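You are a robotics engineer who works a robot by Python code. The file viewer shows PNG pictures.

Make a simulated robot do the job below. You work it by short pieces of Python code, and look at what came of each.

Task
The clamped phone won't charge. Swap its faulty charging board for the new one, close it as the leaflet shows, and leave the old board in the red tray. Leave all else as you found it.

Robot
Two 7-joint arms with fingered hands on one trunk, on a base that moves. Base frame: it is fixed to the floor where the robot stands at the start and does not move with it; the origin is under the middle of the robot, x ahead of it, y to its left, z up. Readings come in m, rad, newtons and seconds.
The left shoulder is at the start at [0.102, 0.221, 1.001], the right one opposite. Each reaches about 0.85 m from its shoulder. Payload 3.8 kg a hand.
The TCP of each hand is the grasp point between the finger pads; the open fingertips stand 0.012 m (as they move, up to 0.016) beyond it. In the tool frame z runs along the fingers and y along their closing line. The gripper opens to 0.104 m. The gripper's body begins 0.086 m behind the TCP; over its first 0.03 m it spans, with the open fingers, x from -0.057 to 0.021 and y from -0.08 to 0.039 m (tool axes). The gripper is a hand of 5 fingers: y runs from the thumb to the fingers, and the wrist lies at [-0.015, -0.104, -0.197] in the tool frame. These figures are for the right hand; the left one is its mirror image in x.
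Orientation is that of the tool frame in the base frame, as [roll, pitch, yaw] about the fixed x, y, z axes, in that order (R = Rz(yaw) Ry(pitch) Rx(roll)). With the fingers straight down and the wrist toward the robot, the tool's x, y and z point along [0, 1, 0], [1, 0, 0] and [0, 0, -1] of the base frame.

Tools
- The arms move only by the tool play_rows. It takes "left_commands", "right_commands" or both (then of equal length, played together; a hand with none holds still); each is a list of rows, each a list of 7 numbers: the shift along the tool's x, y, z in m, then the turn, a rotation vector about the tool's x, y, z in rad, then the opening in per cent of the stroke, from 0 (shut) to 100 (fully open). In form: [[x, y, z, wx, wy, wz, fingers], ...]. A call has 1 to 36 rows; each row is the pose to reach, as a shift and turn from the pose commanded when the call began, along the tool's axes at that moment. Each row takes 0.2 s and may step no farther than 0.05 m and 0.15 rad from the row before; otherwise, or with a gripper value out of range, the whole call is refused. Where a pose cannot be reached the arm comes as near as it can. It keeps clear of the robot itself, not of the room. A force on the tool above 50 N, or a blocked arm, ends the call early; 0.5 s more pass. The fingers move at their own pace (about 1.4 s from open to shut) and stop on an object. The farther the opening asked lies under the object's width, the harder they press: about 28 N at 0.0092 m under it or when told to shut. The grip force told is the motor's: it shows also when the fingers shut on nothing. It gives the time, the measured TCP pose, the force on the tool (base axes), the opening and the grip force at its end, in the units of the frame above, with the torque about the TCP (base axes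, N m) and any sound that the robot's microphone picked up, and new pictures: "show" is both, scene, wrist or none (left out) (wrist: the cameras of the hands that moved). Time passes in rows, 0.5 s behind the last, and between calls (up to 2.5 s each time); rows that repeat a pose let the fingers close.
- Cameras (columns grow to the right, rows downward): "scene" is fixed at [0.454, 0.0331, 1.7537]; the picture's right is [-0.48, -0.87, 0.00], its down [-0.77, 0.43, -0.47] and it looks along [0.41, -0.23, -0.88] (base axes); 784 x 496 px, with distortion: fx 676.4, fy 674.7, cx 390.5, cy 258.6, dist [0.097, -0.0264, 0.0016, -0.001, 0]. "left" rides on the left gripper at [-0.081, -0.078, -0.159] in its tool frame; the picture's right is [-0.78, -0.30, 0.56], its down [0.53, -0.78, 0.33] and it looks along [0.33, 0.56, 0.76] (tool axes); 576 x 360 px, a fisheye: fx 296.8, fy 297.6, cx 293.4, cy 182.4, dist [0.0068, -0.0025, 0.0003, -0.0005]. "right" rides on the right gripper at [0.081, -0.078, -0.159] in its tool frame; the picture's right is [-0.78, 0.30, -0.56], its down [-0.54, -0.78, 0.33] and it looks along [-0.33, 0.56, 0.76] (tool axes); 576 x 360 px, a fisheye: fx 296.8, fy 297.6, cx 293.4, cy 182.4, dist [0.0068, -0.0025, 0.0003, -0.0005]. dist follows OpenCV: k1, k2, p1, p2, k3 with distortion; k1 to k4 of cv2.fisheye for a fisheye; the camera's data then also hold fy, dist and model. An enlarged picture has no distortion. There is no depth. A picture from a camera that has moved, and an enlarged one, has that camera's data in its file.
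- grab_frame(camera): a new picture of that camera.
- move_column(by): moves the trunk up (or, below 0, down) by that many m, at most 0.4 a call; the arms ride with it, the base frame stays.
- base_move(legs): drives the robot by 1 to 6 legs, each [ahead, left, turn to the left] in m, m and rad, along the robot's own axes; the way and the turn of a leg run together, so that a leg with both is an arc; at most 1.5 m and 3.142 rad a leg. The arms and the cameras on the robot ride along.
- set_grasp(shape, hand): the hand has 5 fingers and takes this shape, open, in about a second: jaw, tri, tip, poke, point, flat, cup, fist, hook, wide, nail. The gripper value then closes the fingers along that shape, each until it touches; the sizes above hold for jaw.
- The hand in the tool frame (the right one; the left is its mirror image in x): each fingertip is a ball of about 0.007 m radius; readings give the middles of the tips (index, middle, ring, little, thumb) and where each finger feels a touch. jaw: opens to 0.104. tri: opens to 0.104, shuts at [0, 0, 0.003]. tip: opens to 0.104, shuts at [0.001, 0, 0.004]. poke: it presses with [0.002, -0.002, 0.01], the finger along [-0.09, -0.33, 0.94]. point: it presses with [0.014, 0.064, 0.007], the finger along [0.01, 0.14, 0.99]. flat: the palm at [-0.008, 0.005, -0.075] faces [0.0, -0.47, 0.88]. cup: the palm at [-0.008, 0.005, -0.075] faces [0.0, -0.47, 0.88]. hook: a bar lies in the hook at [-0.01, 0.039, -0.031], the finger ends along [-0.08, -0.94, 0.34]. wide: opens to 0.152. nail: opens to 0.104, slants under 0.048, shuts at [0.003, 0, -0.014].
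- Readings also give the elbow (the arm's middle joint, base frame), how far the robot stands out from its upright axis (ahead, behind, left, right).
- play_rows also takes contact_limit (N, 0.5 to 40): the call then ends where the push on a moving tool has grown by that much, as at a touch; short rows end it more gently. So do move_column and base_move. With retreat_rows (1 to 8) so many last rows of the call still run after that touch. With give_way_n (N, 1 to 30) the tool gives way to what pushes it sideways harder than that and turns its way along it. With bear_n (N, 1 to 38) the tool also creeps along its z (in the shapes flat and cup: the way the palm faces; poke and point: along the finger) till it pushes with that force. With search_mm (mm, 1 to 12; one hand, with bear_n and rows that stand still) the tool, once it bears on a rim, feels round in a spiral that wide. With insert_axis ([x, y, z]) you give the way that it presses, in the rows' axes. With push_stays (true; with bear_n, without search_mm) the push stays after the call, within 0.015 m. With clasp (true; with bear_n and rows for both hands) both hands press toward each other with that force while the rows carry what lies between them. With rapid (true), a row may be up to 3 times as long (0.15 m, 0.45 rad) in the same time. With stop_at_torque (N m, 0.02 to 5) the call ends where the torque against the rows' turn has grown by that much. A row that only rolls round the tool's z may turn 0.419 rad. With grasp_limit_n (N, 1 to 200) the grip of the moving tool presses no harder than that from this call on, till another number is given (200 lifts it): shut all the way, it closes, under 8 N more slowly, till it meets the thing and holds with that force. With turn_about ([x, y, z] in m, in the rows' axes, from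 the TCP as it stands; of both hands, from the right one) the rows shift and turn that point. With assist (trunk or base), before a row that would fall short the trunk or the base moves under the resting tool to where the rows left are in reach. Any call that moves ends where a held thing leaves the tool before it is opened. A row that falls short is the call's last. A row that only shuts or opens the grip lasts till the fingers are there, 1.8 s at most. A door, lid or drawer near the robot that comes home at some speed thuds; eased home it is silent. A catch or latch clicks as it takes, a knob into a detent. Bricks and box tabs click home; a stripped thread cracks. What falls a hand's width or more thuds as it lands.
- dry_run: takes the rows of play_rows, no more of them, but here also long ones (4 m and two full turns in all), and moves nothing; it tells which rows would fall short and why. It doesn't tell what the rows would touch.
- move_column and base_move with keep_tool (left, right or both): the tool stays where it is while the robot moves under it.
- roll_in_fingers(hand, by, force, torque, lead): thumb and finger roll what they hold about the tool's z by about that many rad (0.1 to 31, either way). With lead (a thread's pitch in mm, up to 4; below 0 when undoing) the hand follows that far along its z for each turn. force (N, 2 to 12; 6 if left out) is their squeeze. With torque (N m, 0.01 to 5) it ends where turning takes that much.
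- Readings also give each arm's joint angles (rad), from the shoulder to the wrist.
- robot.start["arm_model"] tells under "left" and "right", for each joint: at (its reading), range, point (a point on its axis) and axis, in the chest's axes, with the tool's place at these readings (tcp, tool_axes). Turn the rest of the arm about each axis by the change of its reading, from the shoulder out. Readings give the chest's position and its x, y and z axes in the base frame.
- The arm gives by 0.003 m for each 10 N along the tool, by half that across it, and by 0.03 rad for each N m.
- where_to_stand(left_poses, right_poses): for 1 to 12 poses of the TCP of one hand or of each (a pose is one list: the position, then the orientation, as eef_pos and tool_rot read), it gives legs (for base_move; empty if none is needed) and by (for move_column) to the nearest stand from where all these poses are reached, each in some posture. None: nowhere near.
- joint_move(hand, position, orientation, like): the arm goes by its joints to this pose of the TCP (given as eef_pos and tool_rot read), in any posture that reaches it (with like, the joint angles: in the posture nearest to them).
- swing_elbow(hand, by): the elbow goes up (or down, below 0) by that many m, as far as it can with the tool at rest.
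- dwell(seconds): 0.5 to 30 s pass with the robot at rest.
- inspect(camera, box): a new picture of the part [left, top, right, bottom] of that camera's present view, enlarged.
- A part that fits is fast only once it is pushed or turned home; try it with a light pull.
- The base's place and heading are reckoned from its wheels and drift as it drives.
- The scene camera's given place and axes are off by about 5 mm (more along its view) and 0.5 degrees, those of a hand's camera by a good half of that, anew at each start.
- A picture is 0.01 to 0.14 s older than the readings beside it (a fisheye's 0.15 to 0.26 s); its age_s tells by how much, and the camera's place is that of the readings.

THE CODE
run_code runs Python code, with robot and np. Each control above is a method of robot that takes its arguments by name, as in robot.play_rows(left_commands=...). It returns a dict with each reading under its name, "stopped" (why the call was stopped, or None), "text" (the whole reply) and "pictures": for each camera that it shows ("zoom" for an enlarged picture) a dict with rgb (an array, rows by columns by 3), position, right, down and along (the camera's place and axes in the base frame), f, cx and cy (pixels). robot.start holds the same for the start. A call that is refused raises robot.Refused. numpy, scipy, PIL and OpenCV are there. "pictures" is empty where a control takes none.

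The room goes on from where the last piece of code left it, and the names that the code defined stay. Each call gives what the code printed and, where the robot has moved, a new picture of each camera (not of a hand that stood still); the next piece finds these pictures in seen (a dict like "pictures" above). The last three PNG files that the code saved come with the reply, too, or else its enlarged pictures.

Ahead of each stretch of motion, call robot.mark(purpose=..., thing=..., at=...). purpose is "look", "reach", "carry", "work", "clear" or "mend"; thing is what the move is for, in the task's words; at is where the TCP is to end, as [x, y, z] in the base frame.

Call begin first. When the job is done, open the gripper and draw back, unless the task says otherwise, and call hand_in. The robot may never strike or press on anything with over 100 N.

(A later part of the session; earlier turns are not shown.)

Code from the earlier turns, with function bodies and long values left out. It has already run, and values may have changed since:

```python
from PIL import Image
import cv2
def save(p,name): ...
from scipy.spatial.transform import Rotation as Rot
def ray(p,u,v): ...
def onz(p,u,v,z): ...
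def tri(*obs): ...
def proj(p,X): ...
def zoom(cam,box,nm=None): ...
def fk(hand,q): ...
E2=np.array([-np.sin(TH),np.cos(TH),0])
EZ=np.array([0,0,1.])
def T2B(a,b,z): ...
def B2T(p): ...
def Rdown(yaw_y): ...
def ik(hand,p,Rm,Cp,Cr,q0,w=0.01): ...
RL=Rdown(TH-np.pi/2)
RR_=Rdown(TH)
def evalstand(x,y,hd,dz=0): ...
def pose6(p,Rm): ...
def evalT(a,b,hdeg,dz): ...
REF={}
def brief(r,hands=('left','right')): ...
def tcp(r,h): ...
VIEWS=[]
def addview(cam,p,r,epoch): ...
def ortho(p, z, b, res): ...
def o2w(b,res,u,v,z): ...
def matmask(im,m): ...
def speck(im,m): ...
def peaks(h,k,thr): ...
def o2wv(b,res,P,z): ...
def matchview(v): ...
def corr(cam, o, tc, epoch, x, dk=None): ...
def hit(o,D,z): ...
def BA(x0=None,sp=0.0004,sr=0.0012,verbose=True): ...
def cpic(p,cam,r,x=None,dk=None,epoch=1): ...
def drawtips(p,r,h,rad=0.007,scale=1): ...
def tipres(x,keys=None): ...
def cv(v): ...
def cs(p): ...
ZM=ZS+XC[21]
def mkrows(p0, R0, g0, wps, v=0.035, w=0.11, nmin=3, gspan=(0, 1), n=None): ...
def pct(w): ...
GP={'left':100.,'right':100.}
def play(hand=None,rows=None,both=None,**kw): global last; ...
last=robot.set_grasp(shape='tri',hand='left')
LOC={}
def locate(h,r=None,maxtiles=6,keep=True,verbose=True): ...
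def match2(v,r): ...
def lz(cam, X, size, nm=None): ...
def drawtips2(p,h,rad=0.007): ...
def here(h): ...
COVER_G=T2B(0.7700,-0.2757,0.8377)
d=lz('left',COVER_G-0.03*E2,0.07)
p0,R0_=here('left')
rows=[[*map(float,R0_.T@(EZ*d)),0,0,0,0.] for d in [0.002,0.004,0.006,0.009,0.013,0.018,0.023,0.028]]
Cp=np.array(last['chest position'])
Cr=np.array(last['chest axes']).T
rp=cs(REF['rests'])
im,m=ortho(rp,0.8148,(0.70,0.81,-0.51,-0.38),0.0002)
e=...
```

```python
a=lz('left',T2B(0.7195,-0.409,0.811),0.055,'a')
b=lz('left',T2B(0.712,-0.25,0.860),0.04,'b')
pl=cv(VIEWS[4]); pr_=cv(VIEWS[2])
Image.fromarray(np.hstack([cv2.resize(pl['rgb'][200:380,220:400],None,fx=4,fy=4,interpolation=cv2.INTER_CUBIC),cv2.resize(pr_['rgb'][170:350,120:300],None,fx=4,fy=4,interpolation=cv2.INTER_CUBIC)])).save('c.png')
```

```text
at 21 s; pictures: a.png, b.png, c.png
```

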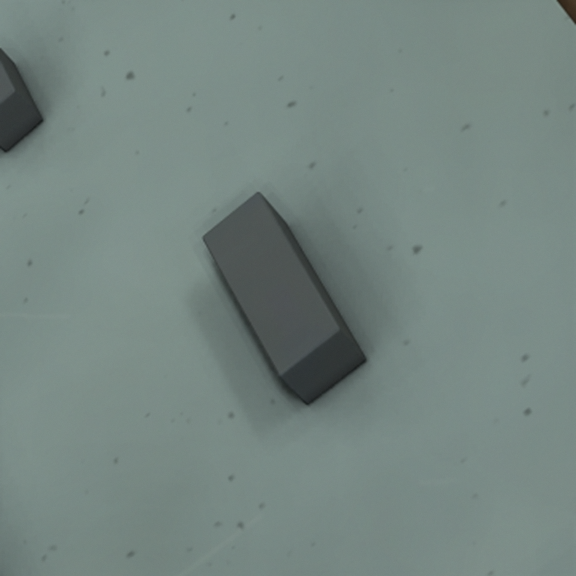

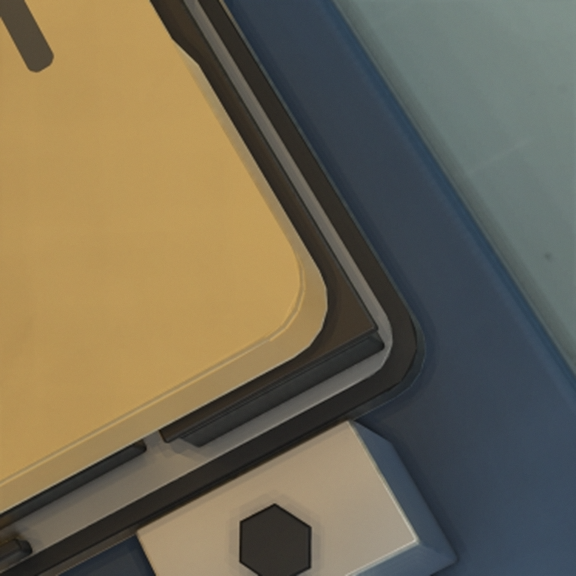

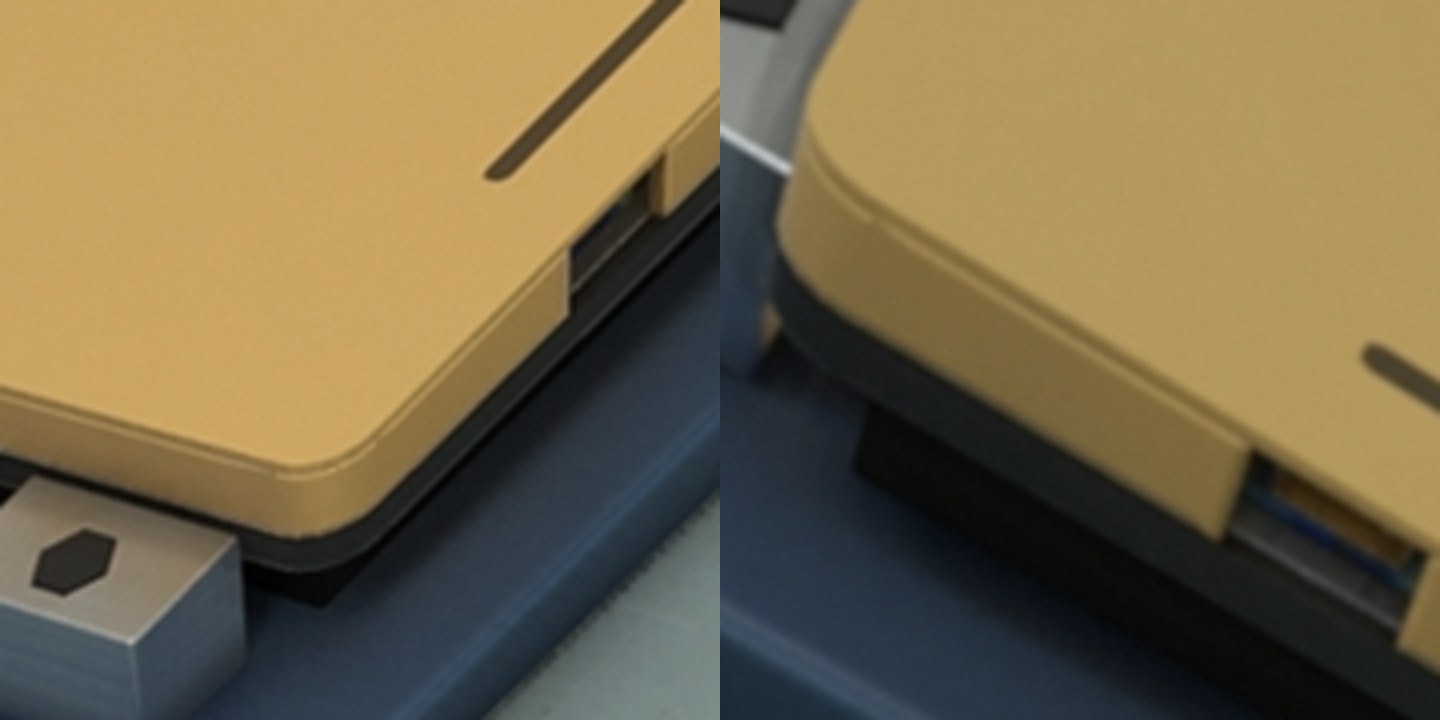

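```python
def zat(p,u,v,X):
    # height at which the ray passes the vertical line through X
    o,d=ray(p,u,v); t=((X-o)[:2]@d[:2])/(d[:2]@d[:2]); Y=o+t*d; return Y[2],np.linalg.norm((Y-X)[:2])
X=onz(a,308,405,ZM); print(B2T(X),zat(a,281,375,X)); X=onz(a,367,360,ZM); print(B2T(X),zat(a,340,329,X))
f4=lambda u,v:(220+(u+.5)/4-.5,200+(v+.5)/4-.5)
X=onz(pl,*f4(569,240),0.8403); print(B2T(X),zat(pl,*f4(569,315),X),zat(pl,*f4(569,250),X))
f5=lambda u,v:(120+(u-720+.5)/4-.5,170+(v+.5)/4-.5)
X=onz(pr_,*f5(1254,432),0.8403); print(B2T(X),zat(pr_,*f5(1222,541),X),zat(pr_,*f5(1250,448),X))
```

```text
[ 0.7243 -0.3944  0.8068] (np.float64(0.8143028725581888), np.float64(0.0001464826849728755))
[ 0.7148 -0.3944  0.8068] (np.float64(0.8143878183404797), np.float64(3.467850234795693e-05))
[ 0.7072 -0.2701  0.8403] (np.float64(0.8327000880103954), np.float64(6.064197771497666e-05)) (np.float64(0.8393015826974745), np.float64(7.966662486429531e-06))
[ 0.7074 -0.2705  0.8403] (np.float64(0.8327100361919547), np.float64(0.00019349917035332267)) (np.float64(0.839224821075654), np.float64(5.9284234228724785e-05))
at 21 s; pictures: none, as the robot has not moved
```

```python
REST_C=T2B(0.7515,-0.4092,0.815)
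robot.mark(purpose='carry',thing="the phone's back cover",at=list(map(float,REST_C)))
p0,R0_=here('left')
Rlev=R0_.copy()
rows=mkrows(p0,R0_,0,[(T2B(0.765,-0.30,0.875),R0_,0),(T2B(0.752,-0.409,0.875),R0_,0),(REST_C+0.012*EZ,Rot.from_rotvec(0.005*EZ).as_matrix()@R0_,0)],v=0.028)
print(len(rows),robot.dry_run(left_commands=rows)['text'].split('\n')[0])
play('left',rows)
P,Rt=locate('left')
rows=[[*map(float,Rt.T@(-EZ*d+(REST_C-P)*[1,1,0]*min(1,d/0.006))),0,0,0,0.] for d in np.arange(0.003,0.0181,0.0015)]
play('left',rows,contact_limit=2.5); print(last['left_fingertips'],last.get('left_touch'))
locate('left')
lz('left',T2B(0.72,-0.409,0.815),0.11,'a');
```

```text
9 every row is in reach
stopped: None t 23.3
left T [ 0.7504 -0.4099  0.8293] B [0.8234, -0.2306, 0.8293] rot [-3.137, 0.002, 0.227] F [-0.5, 0.3, -0.3] M [0.03, 0.0, 0.02] w 0.0509 gf 19.9 elb [0.7205 0.0195 1.0177]
TEXT: ["left joints allow a turn about the tool's z of: [0.698, -1.396]"]
locate left n [44, 25, 18] dk [ 2.72 -0.88 -0.02 -0.89  0.28  2.94] sd [0.02 0.02 0.04] med 0.13 TCP [ 0.7496 -0.4094  0.8322] rot err(T,mrad) [7.  0.5 0.1]
stopped: stopped in row 11 (left hand): the force on the tool changed by as much as was asked; the commanded pose now lies on the row's line, as far along as the tool got t 26.1
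left T [ 0.7536 -0.4097  0.8136] B [0.8265, -0.2297, 0.8136] rot [-3.142, 0.001, 0.227] F [0.0, 0.4, 1.1] M [-0.05, 0.0, -0.03] w 0.0505 gf 19.6 elb [0.7316 0.0217 1.0383]
TEXT: ["left joints allow a turn about the tool's z of: [0.524, -1.396]", "stopped in row 11 (left hand): the force on the tool changed by as much as was asked; the commanded pose now lies on the row's line, as far along as the tool got"]
[[-0.0079, 0.0338, 0.0036], [0.0075, 0.0347, 0.0044], [0.0258, -0.0039, -0.0649], [0.0366, -0.0063, -0.0705], [-0.0001, -0.0355, 0.0027]] [[-0.0087, 0.0299, 0.0055], [0.0087, 0.0301, 0.0046], None, None, [-0.0001, -0.0309, 0.003]]
locate left n [45, 14, 14, 28] dk [ 0.25 -1.43 -0.84 -0.39  1.16  1.62] sd [0.02 0.02 0.04] med 0.12 TCP [ 0.7535 -0.4085  0.8152] rot err(T,mrad) [-0.5 -0.4 -0.7]
at 26 s; pictures: scene, left, a.png
```

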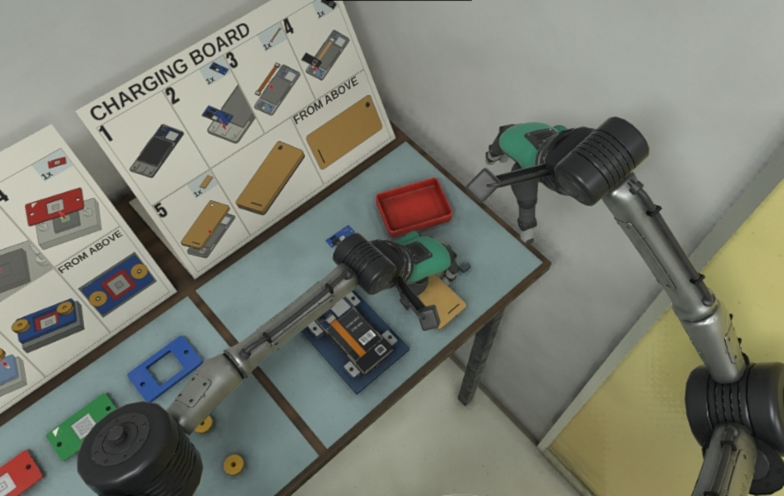

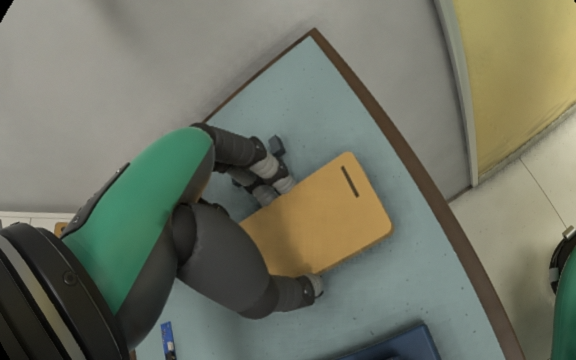

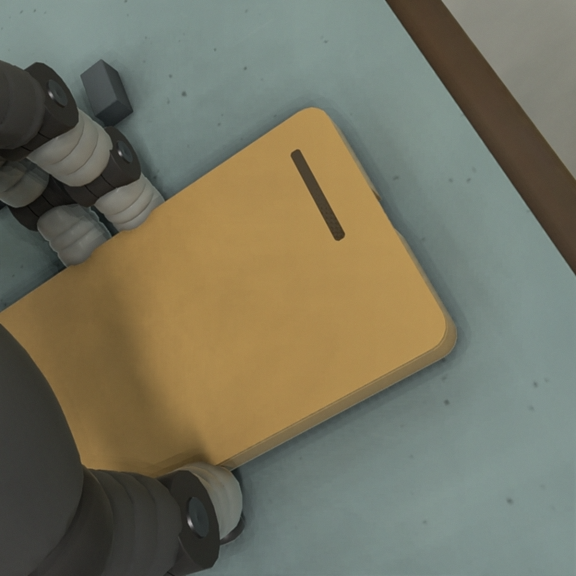

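```python
COVER_REL=(LOC['left']['P'].copy(),LOC['left']['R'].copy())
a=lz('scene',T2B(0.765,-0.2755,0.835),0.135,'a')
b=lz('scene',T2B(0.725,-0.2755,0.835),0.07,'b')
c=lz('right',T2B(0.735,-0.2755,0.835),0.09,'c')
```

```text
at 26 s; pictures: a.png, b.png, c.png
```

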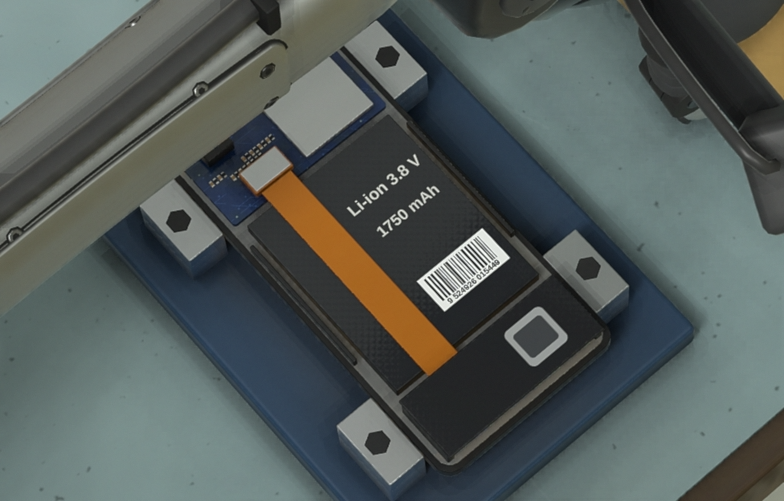

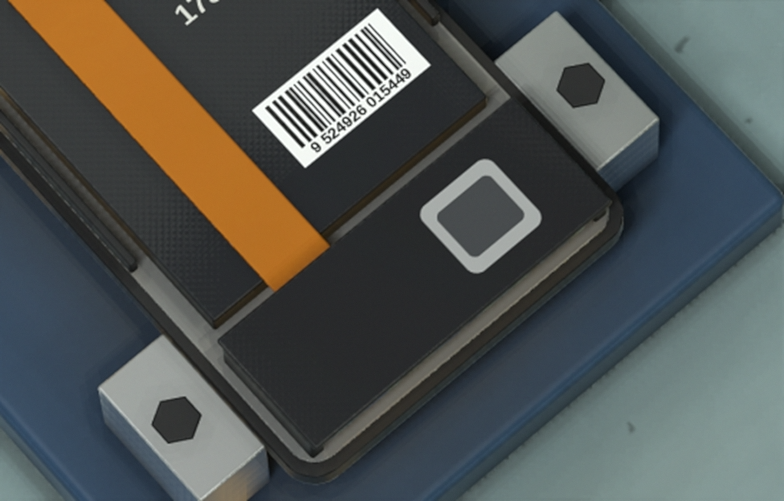

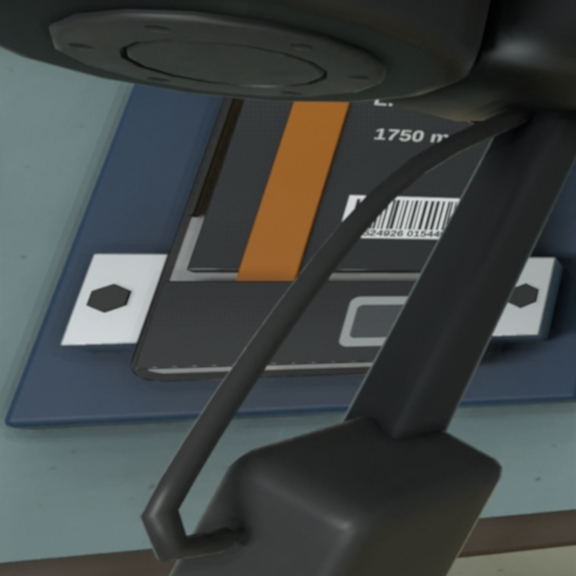

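```python
LPARK=T2B(0.795,-0.10,0.872)
robot.mark(purpose='clear',thing="the phone's back cover",at=list(map(float,LPARK)))
p0,R0_=here('left')
g=pct(0.074)
rows=[[0,0,0,0,0,0,g]]+mkrows(p0,R0_,g,[(p0+0.065*EZ,RL,g),(T2B(0.775,-0.27,0.89),RL,g),(LPARK,RL,g)],v=0.04)
print(len(rows),robot.dry_run(left_commands=rows)['text'].split('\n')[0])
play('left',rows)
locate('left'); locate('right',keep=False)
a=lz('left',T2B(0.725,-0.2755,0.835),0.07,'a')
b=lz('right',T2B(0.725,-0.2755,0.835),0.075,'b')
c=lz('scene',T2B(0.76,-0.34,0.825),0.2,'c')
```

```text
14 every row is in reach
stopped: None t 30.2
left T [ 0.7961 -0.1012  0.8739] B [0.7985, 0.0805, 0.8739] rot [-3.14, 0.001, 0.227] F [0.7, -0.5, 0.0] M [0.03, 0.01, -0.02] w 0.0747 gf 0.1 elb [0.7517 0.3268 1.0735]
TEXT: ["left joints allow a turn about the tool's z of: [3.142, -2.618]"]
locate left n [110, 47, 35, 31] dk [-2.35 -1.66  1.03 -0.25 -1.35  0.94] sd [0.02 0.02 0.04] med 0.19 TCP [ 0.7956 -0.1024  0.8748] rot err(T,mrad) [-1.1 -0.1  1.1]
locate right n [97, 92, 85, 43, 60] dk [ 0.62 -1.56 -0.2  -0.68  0.51 -0.69] sd [0.05 0.05 0.04] med 0.27 TCP [ 0.698  -0.483   1.0647] rot err(T,mrad) [   4.9   -1.  -475.9]
at 30 s; pictures: scene, left, a.png, b.png, c.png
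```

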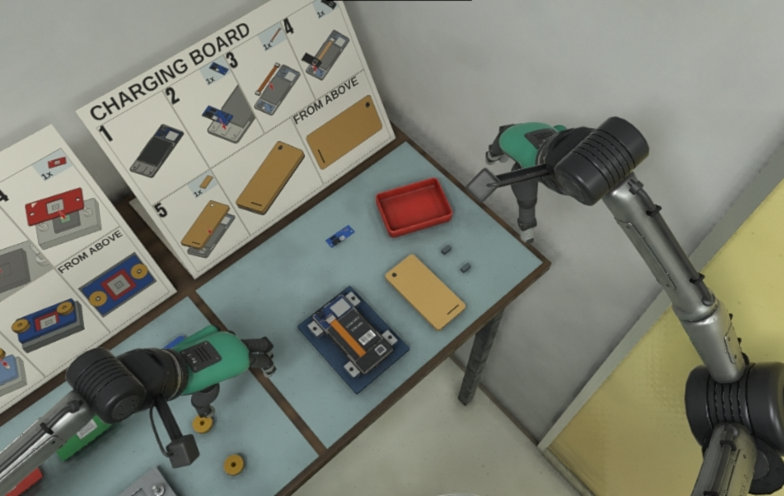

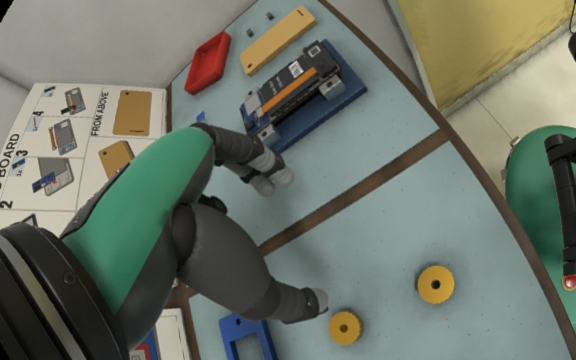

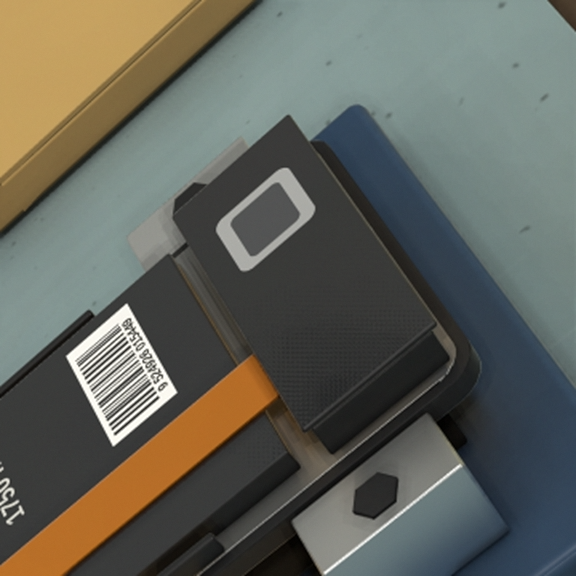

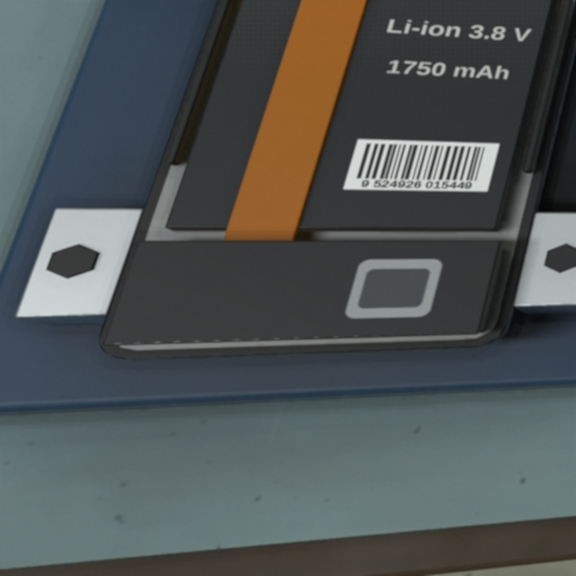

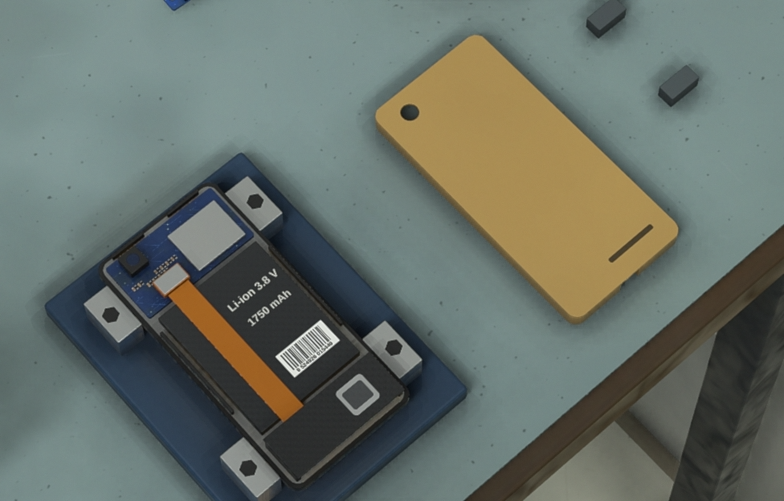

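```python
sa=lz('scene',T2B(0.725,-0.2755,0.835),0.07); la=a; ra=b
Image.fromarray(cv2.resize(sa['rgb'],None,fx=1.5,fy=1.5,interpolation=cv2.INTER_CUBIC)).save('a.png')
gam=lambda im,g=0.6:(255*(im/255.)**g).astype(np.uint8)
Image.fromarray(gam(cv2.resize(sa['rgb'],None,fx=1.5,fy=1.5,interpolation=cv2.INTER_CUBIC))).save('a.png')
Image.fromarray(gam(cv2.resize(la['rgb'],None,fx=1.5,fy=1.5,interpolation=cv2.INTER_CUBIC))).save('b.png')
lb=lz('left',T2B(0.795,-0.262,0.835),0.06); Image.fromarray(gam(cv2.resize(lb['rgb'],None,fx=1.5,fy=1.5,interpolation=cv2.INTER_CUBIC))).save('c.png')
sb=lz('scene',T2B(0.80,-0.2755,0.835),0.07)
SPKREF=dict(sa=sa,la=la,ra=ra,lb=lb,sb=sb)
```

```text
at 30 s; pictures: a.png, b.png, c.png
```

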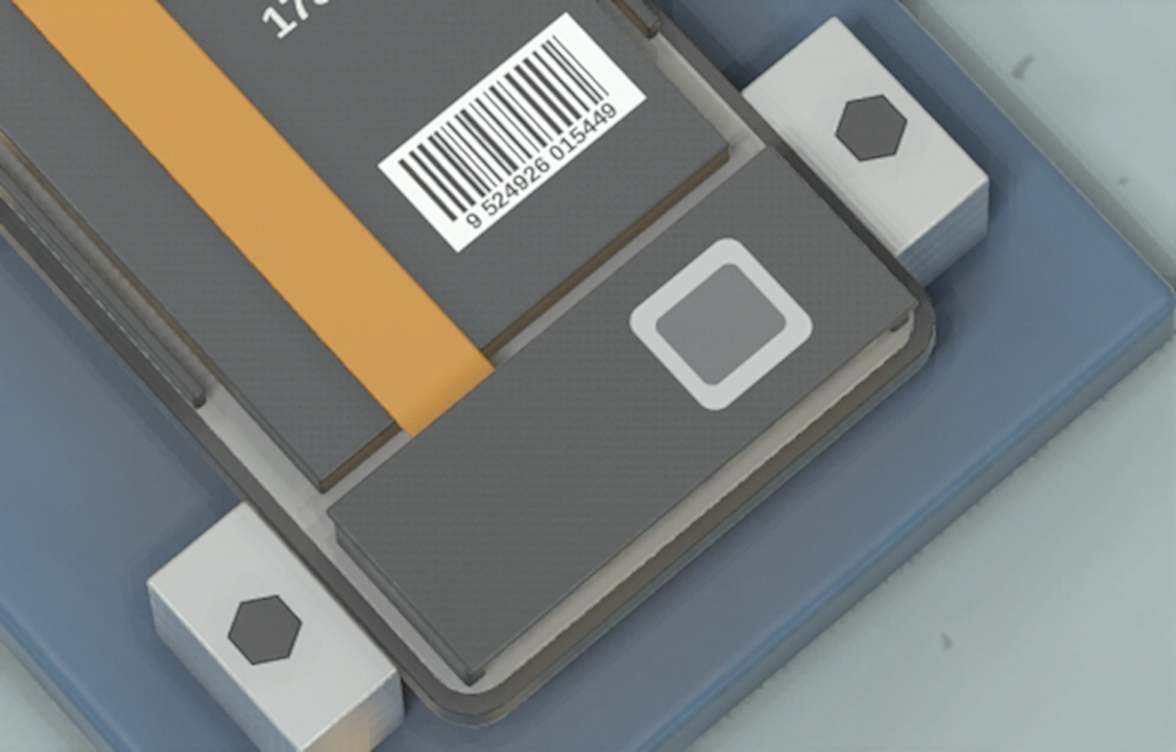

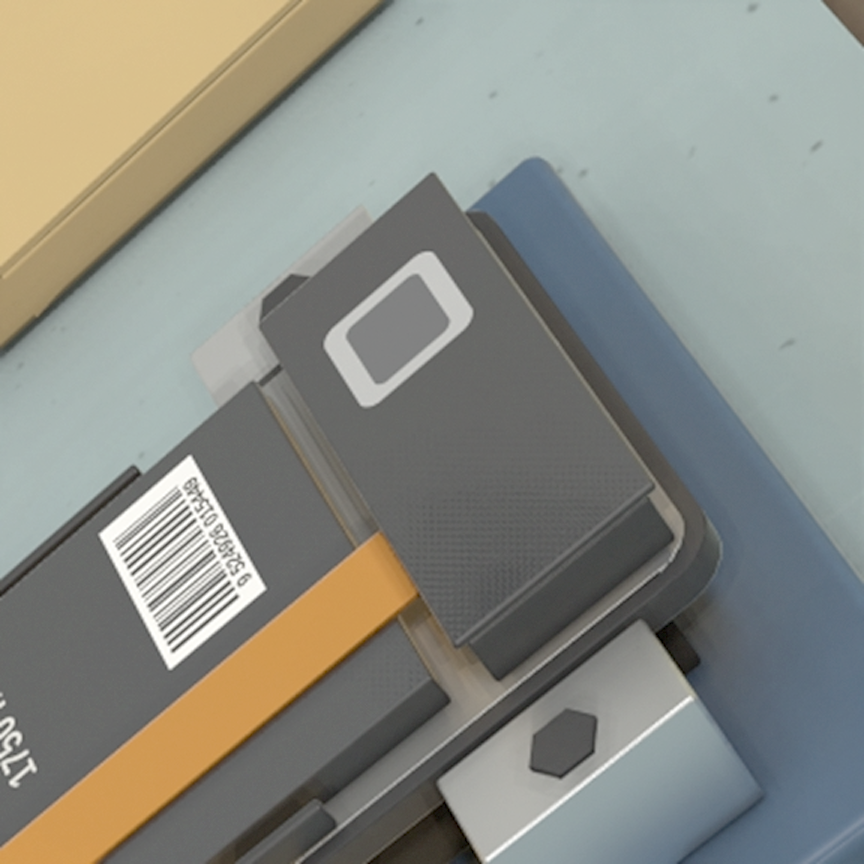

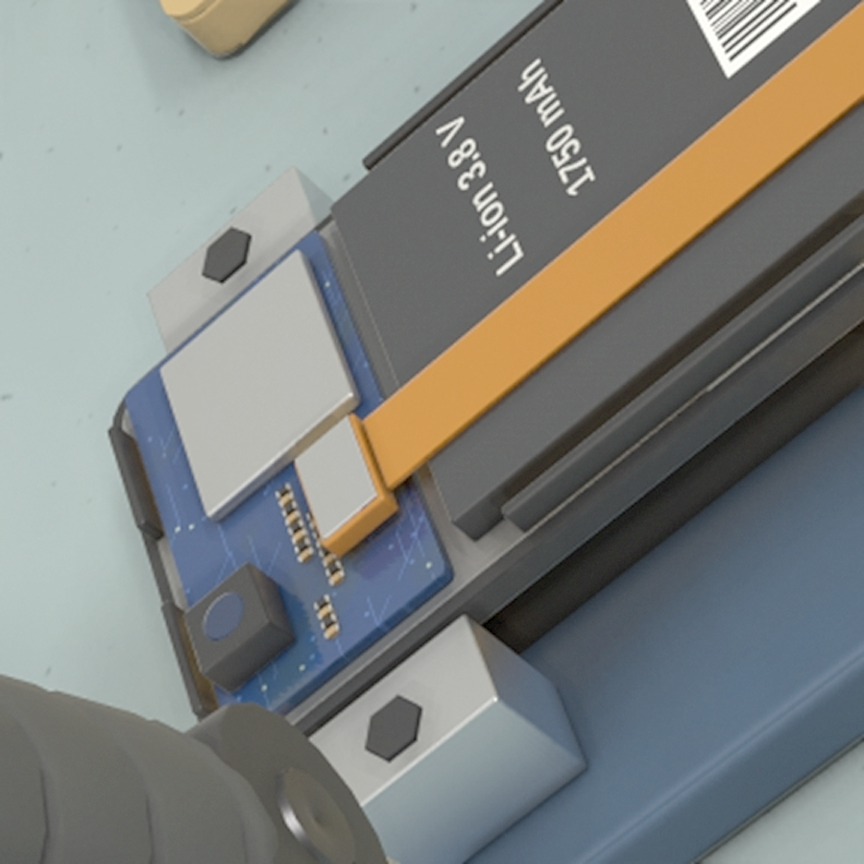

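```python
def sc(u,v,k=1.5): return ((u+.5)/k-.5,(v+.5)/k-.5)
def T2(nm,*obs):
    X,e=tri(*obs); print(nm,np.round(B2T(X),4),e); return X
A1=T2('spk FL',(sa,*sc(326,511)),(la,*sc(455,642)))
A2=T2('spk NL',(sa,*sc(476,668)),(la,*sc(653,484)))
A3=T2('spk NR',(sa,*sc(918,301)),(la,*sc(433,172)))
A4=T2('spk FR',(sa,*sc(767,146)),(la,*sc(259,328)))
T2('barcode NL',(sa,*sc(458,252)),(la,*sc(266,588)))
T2('barcode NR',(sa,*sc(647,98)),(la,*sc(191,455)))
T2('barcode FL',(sa,*sc(378,166)),(la,*sc(171,670)))
B1=T2('batt NL',(sa,*sc(320,478)),(la,*sc(428,672)))
print('batt base',zat(la,*sc(449,701),B1))
T2('batt NR',(sa,*sc(727,147)),(la,*sc(255,381)))
T2('clamp FLc',(sa,*sc(147,582)),(la,*sc(486,870)))
T2('clamp inner far',(sa,*sc(244,502)),(la,*sc(438,783)))
T2('clamp inner near',(sa,*sc(396,670)),(la,*sc(640,620)))
print('plate underside',zat(la,*sc(460,649),A1))
for z in [0.8335,0.834]: print('leg foot',B2T(onz(la,*sc(497,681),z)),B2T(onz(la,*sc(673,537),z)),B2T(onz(sa,*sc(470,681),z)))
for z in [0.837,0.8375,0.838]:
    print('ribbon edges z',z,B2T(onz(sa,*sc(200,212),z))[1],B2T(onz(sa,*sc(300,153),z))[1],B2T(onz(la,*sc(200,690),z))[1],B2T(onz(la,*sc(250,738),z))[1])
T2('cover hole',(c,409.5,112.5),(lz('left',T2B(0.80,-0.39,0.815),0.05,'a'),288,288))
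Image.fromarray(gam(ortho(sa,0.839,(0.70,0.75,-0.3105,-0.2405),0.0001)[0])).save('b.png')
```

```text
spk FL [ 0.7301 -0.2488  0.839 ] [0.0, 0.0]
spk NL [ 0.7099 -0.2494  0.8382] [0.0001, 0.0001]
spk NR [ 0.7098 -0.3023  0.8384] [0.0, 0.0]
spk FR [ 0.7303 -0.302   0.8384] [0.0, 0.0]
barcode NL [ 0.7421 -0.2745  0.8361] [0.0001, 0.0001]
barcode NR [ 0.7421 -0.2974  0.8359] [0.0001, 0.0001]
barcode FL [ 0.7534 -0.2745  0.836 ] [0.0, 0.0]
batt NL [ 0.7335 -0.2509  0.8365] [0.0, 0.0]
batt base (np.float64(0.832535496643533), np.float64(0.0001305935523294954))
batt NR [ 0.7335 -0.2998  0.8358] [0.0, 0.0]
clamp FLc [ 0.7385 -0.234   0.8299] [0.0001, 0.0001]
clamp inner far [ 0.7382 -0.2453  0.8309] [0.0, 0.0]
clamp inner near [ 0.7168 -0.2453  0.831 ] [0.0, 0.0]
plate underside (np.float64(0.8380302236542219), np.float64(3.680424070971834e-05))
leg foot [ 0.7292 -0.2478  0.8335] [ 0.7108 -0.248   0.8335] [ 0.7108 -0.2492  0.8335]
leg foot [ 0.7292 -0.2473  0.834 ] [ 0.7109 -0.2475  0.834 ] [ 0.7106 -0.2491  0.834 ]
ribbon edges z 0.837 -0.25908640559243196 -0.2696864007042582 -0.2682467998518706 -0.25858494402904414
ribbon edges z 0.8375 -0.2589835013012321 -0.26957771298097927 -0.2676092162271006 -0.2579725529768361
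ribbon edges z 0.838 -0.2588805970100323 -0.26946902525770033 -0.26697163260233076 -0.25736016192462813
cover hole [ 0.8022 -0.389   0.8173] [0.0025, 0.0025]
at 30 s; pictures: a.png, b.png
```

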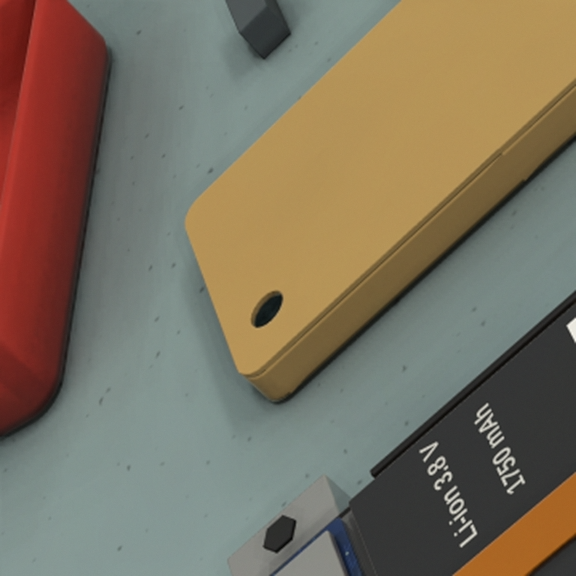

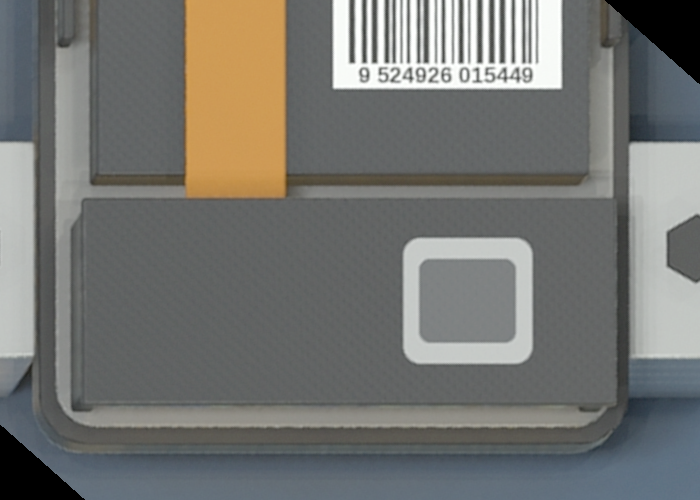

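```python
SPK=T2B(0.7200,-0.2760,0.8385)
robot.mark(purpose='reach',thing='the speaker bracket',at=list(map(float,SPK-0.003*E2)))
p0,R0_=here('right')
last=robot.set_grasp(shape='nail',hand='right'); print(last['right_fingertips'],last['right_grip_width']); GP['right']=100.
tgt=SPK-0.003*E2+0.020*EZ
rows=mkrows(p0,R0_,100,[(tgt+0.08*EZ-0.01*E2,RR_,0),(tgt,RR_,pct(0.031))],gspan=(0,0.8))
print(len(rows),robot.dry_run(right_commands=rows)['text'])
play('right',rows); print(last['right_fingertips'],last['right_joint angles'])
locate('right'); locate('left',keep=False)
P,Rt=here('right')
a=lz('left',P,0.075); b=lz('right',P,0.06)
Image.fromarray(np.hstack([gam(drawtips2(a,'right'),0.8),gam(drawtips2(b,'right'),0.8)])).save('a.png')
```

```text
[[-0.0006, 0.0578, 0.0022], [-0.0088, -0.003, -0.0425], [-0.0255, -0.0078, -0.0525], [-0.0375, -0.009, -0.0544], [0.0003, -0.0593, 0.0025]] 0.0976
13 every row is in reach
right fingertips at the last pose, as now bent (base frame): [[0.821, -0.098, 0.858], [0.763, -0.12, 0.903], [0.764, -0.137, 0.912], [0.765, -0.149, 0.917], [0.707, -0.124, 0.858]]
stopped: None t 34.3
right T [ 0.7205 -0.2776  0.8602] B [0.7645, -0.1084, 0.8602] rot [3.141, -0.001, 1.798] F [0.4, 1.2, -0.1] M [0.01, 0.06, 0.02] w 0.0305 gf 0.1 elb [ 0.3374 -0.4316  0.9471]
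TEXT: ["right joints allow a turn about the tool's z of: [0.873, -3.665]"]
[[0.002, 0.0223, -0.0145], [-0.0088, -0.0038, -0.0466], [-0.0245, -0.007, -0.0559], [-0.036, -0.0076, -0.0625], [0.0018, -0.0224, -0.0148]] [0.63, 0.712, -0.695, 2.211, 0.621, -1.401, 0.494]
locate right n [84, 32, 20, 66, 25, 9] dk [-0.71 -1.3   2.48 -1.15 -1.45  2.05] sd [0.02 0.02 0.03] med 0.17 TCP [ 0.7191 -0.2787  0.8622] rot err(T,mrad) [ 0.  -1.7  2.8]
locate left n [68, 34, 34, 42] dk [-0.61 -0.39  1.   -0.91 -1.25  0.75] sd [0.02 0.03 0.04] med 0.25 TCP [ 0.7948 -0.1024  0.8746] rot err(T,mrad) [2.9 1.8 1.1]
at 34 s; pictures: scene, right, a.png
```

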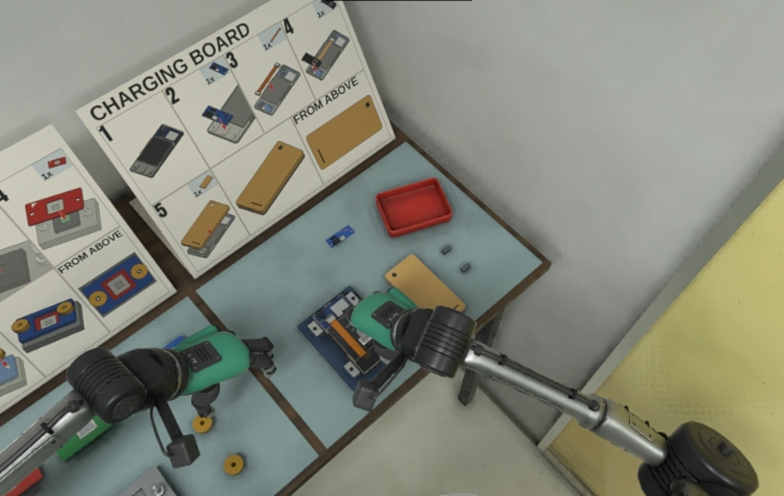

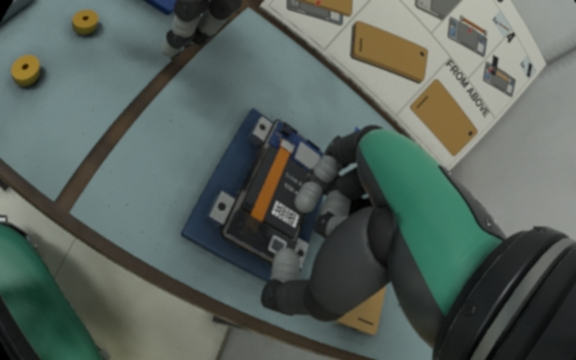

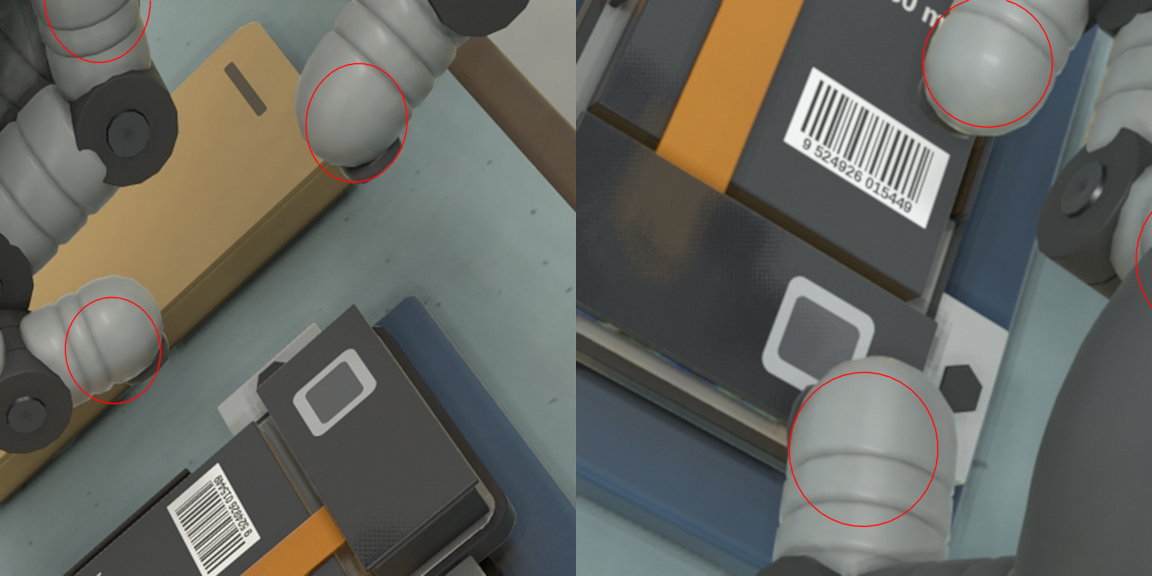

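```python
P,Rt=here('right')
Xi=P+Rt@np.array([0.002,0.019,-0.010]); Xt=P+Rt@np.array([0.002,-0.019,-0.010])
n1=lz('left',Xi,0.03); n2=lz('left',Xt,0.03); n3=lz('right',Xi,0.03); n4=lz('right',Xt,0.03)
Image.fromarray(gam(np.hstack([n1['rgb'],n2['rgb']]),0.7)).save('a.png')
Image.fromarray(gam(np.hstack([n3['rgb'],n4['rgb']]),0.7)).save('b.png')
n5=lz('scene',P,0.08,'c')
```

```text
at 34 s; pictures: a.png, b.png, c.png
```

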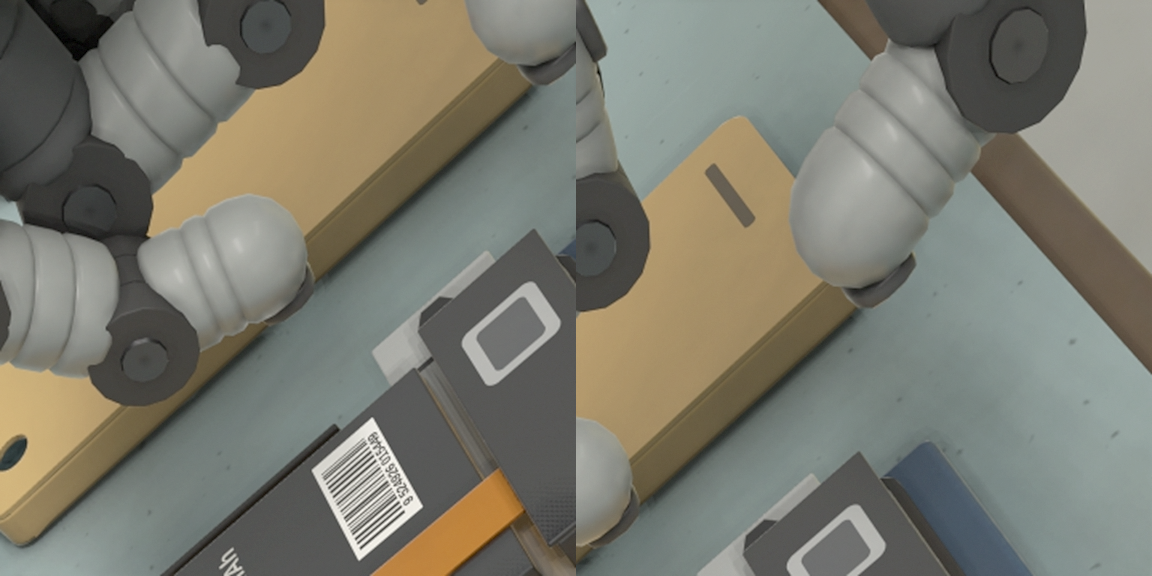

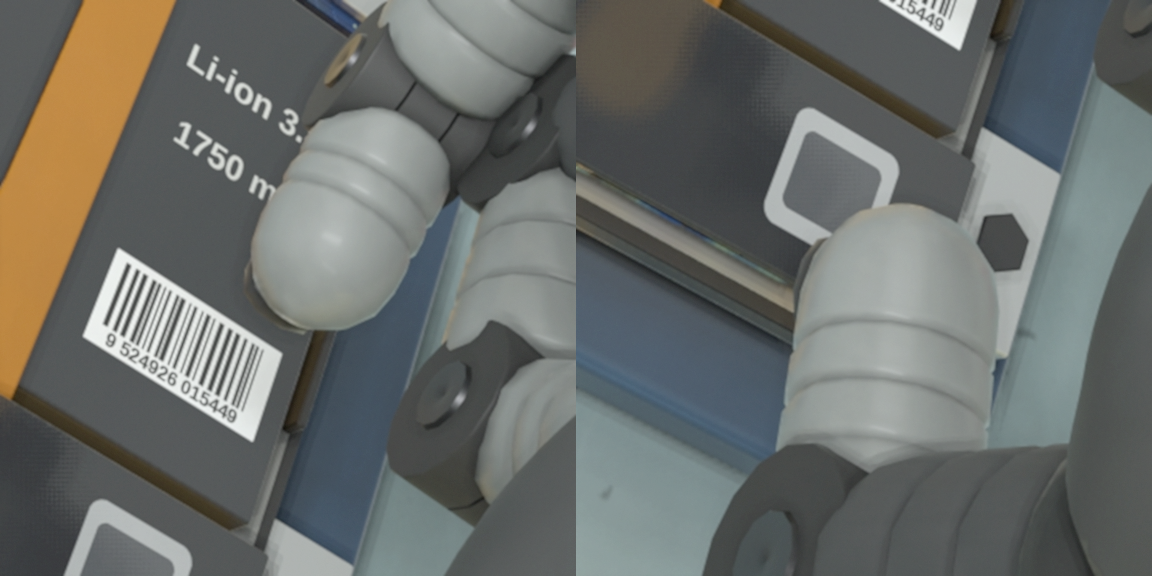

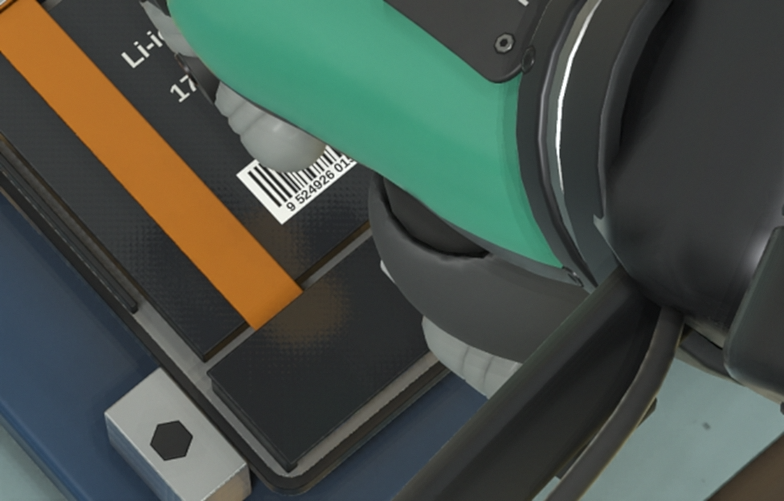

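```python
def tl(X): return np.round(Rt.T@(X-P),4)
for nm,obs in [('index ball',[(n1,250,251),(n3,327,254)]),('thumb ball',[(n2,276,222),(n4,329,297)]),('index nail tip',[(n1,311,270),(n3,272,320)])]:
    X,e=tri(*obs); print(nm,tl(X),e)
# side profile: rectify the left view onto the plane x=0.002 of the right tool
def planeview(p,O,U,V,n=(700,350),res=0.0001):
    uu,vv=np.meshgrid((np.arange(n[0])-n[0]/2)*res,(np.arange(n[1])-n[1]/2)*res)
    X=O+uu[...,None]*U+vv[...,None]*V; D=X-p['position']; zc=D@p['along']
    u=p['f']*(D@p['right'])/zc+p['cx']; v=p['f']*(D@p['down'])/zc+p['cy']
    return cv2.remap(np.ascontiguousarray(p['rgb']),u.astype(np.float32),v.astype(np.float32),cv2.INTER_CUBIC)
n0=lz('left',P+Rt@np.array([0.002,0,-0.012]),0.065)
im=gam(planeview(n0,P+Rt@np.array([0.002,0,-0.012]),-Rt[:,1],Rt[:,2],(1200,560),0.000066667),0.7).copy()
for k in range(-8,9): cv2.line(im,(600+k*75,0),(600+k*75,559),(255,0,0) if k==0 else (0,90,255),1)
for k in range(-3,4): cv2.line(im,(0,280+k*75+30),(1199,280+k*75+30),(255,0,0) if k==0 else (0,90,255),1)
Image.fromarray(im).save('a.png')
d=P-n0['position']; print(np.degrees(np.arcsin((d+Rt@np.array([0,0,-0.012]))[2]/np.linalg.norm(d))),B2T(d))
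```

```text
index ball [ 0.0032  0.0192 -0.018 ] [0.0003, 0.0003]
thumb ball [ 0.0024 -0.0219 -0.0176] [0.0004, 0.0004]
index nail tip [ 0.0023  0.0151 -0.0102] [0.0002, 0.0002]
-30.52220787101962 [ 0.0062 -0.2548 -0.1667]
at 34 s; pictures: a.png
```

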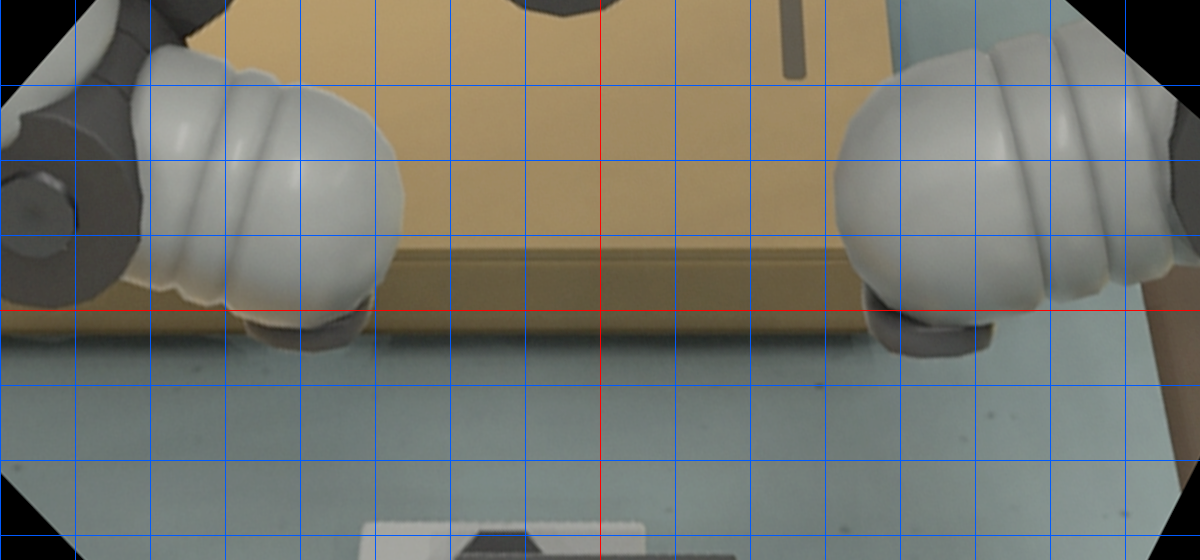

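```python
e=lz('right',T2B(0.711,-0.275,0.836),0.05)
Image.fromarray(gam(ortho(e,0.8385,(0.70,0.745,-0.3105,-0.2405),0.0000625)[0],0.55)).save('a.png')
print(B2T(e['position']))
im=planeview(pr_,T2B(0.7105,-0.2755,0.835),-E2,-EZ,(800,480),0.000025); Image.fromarray(gam(im,0.5)).save('b.png'); print(B2T(pr_['position']))
nb=cs(REF['board']); im=ortho(nb,0.8078,(0.90,0.935,-0.405,-0.343),0.00005)[0]; Image.fromarray(gam(im,0.8)).save('c.png')
```

```text
[ 0.6406 -0.199   1.023 ]
[ 0.3905 -0.2937  1.1072]
at 34 s; pictures: a.png, b.png, c.png
```

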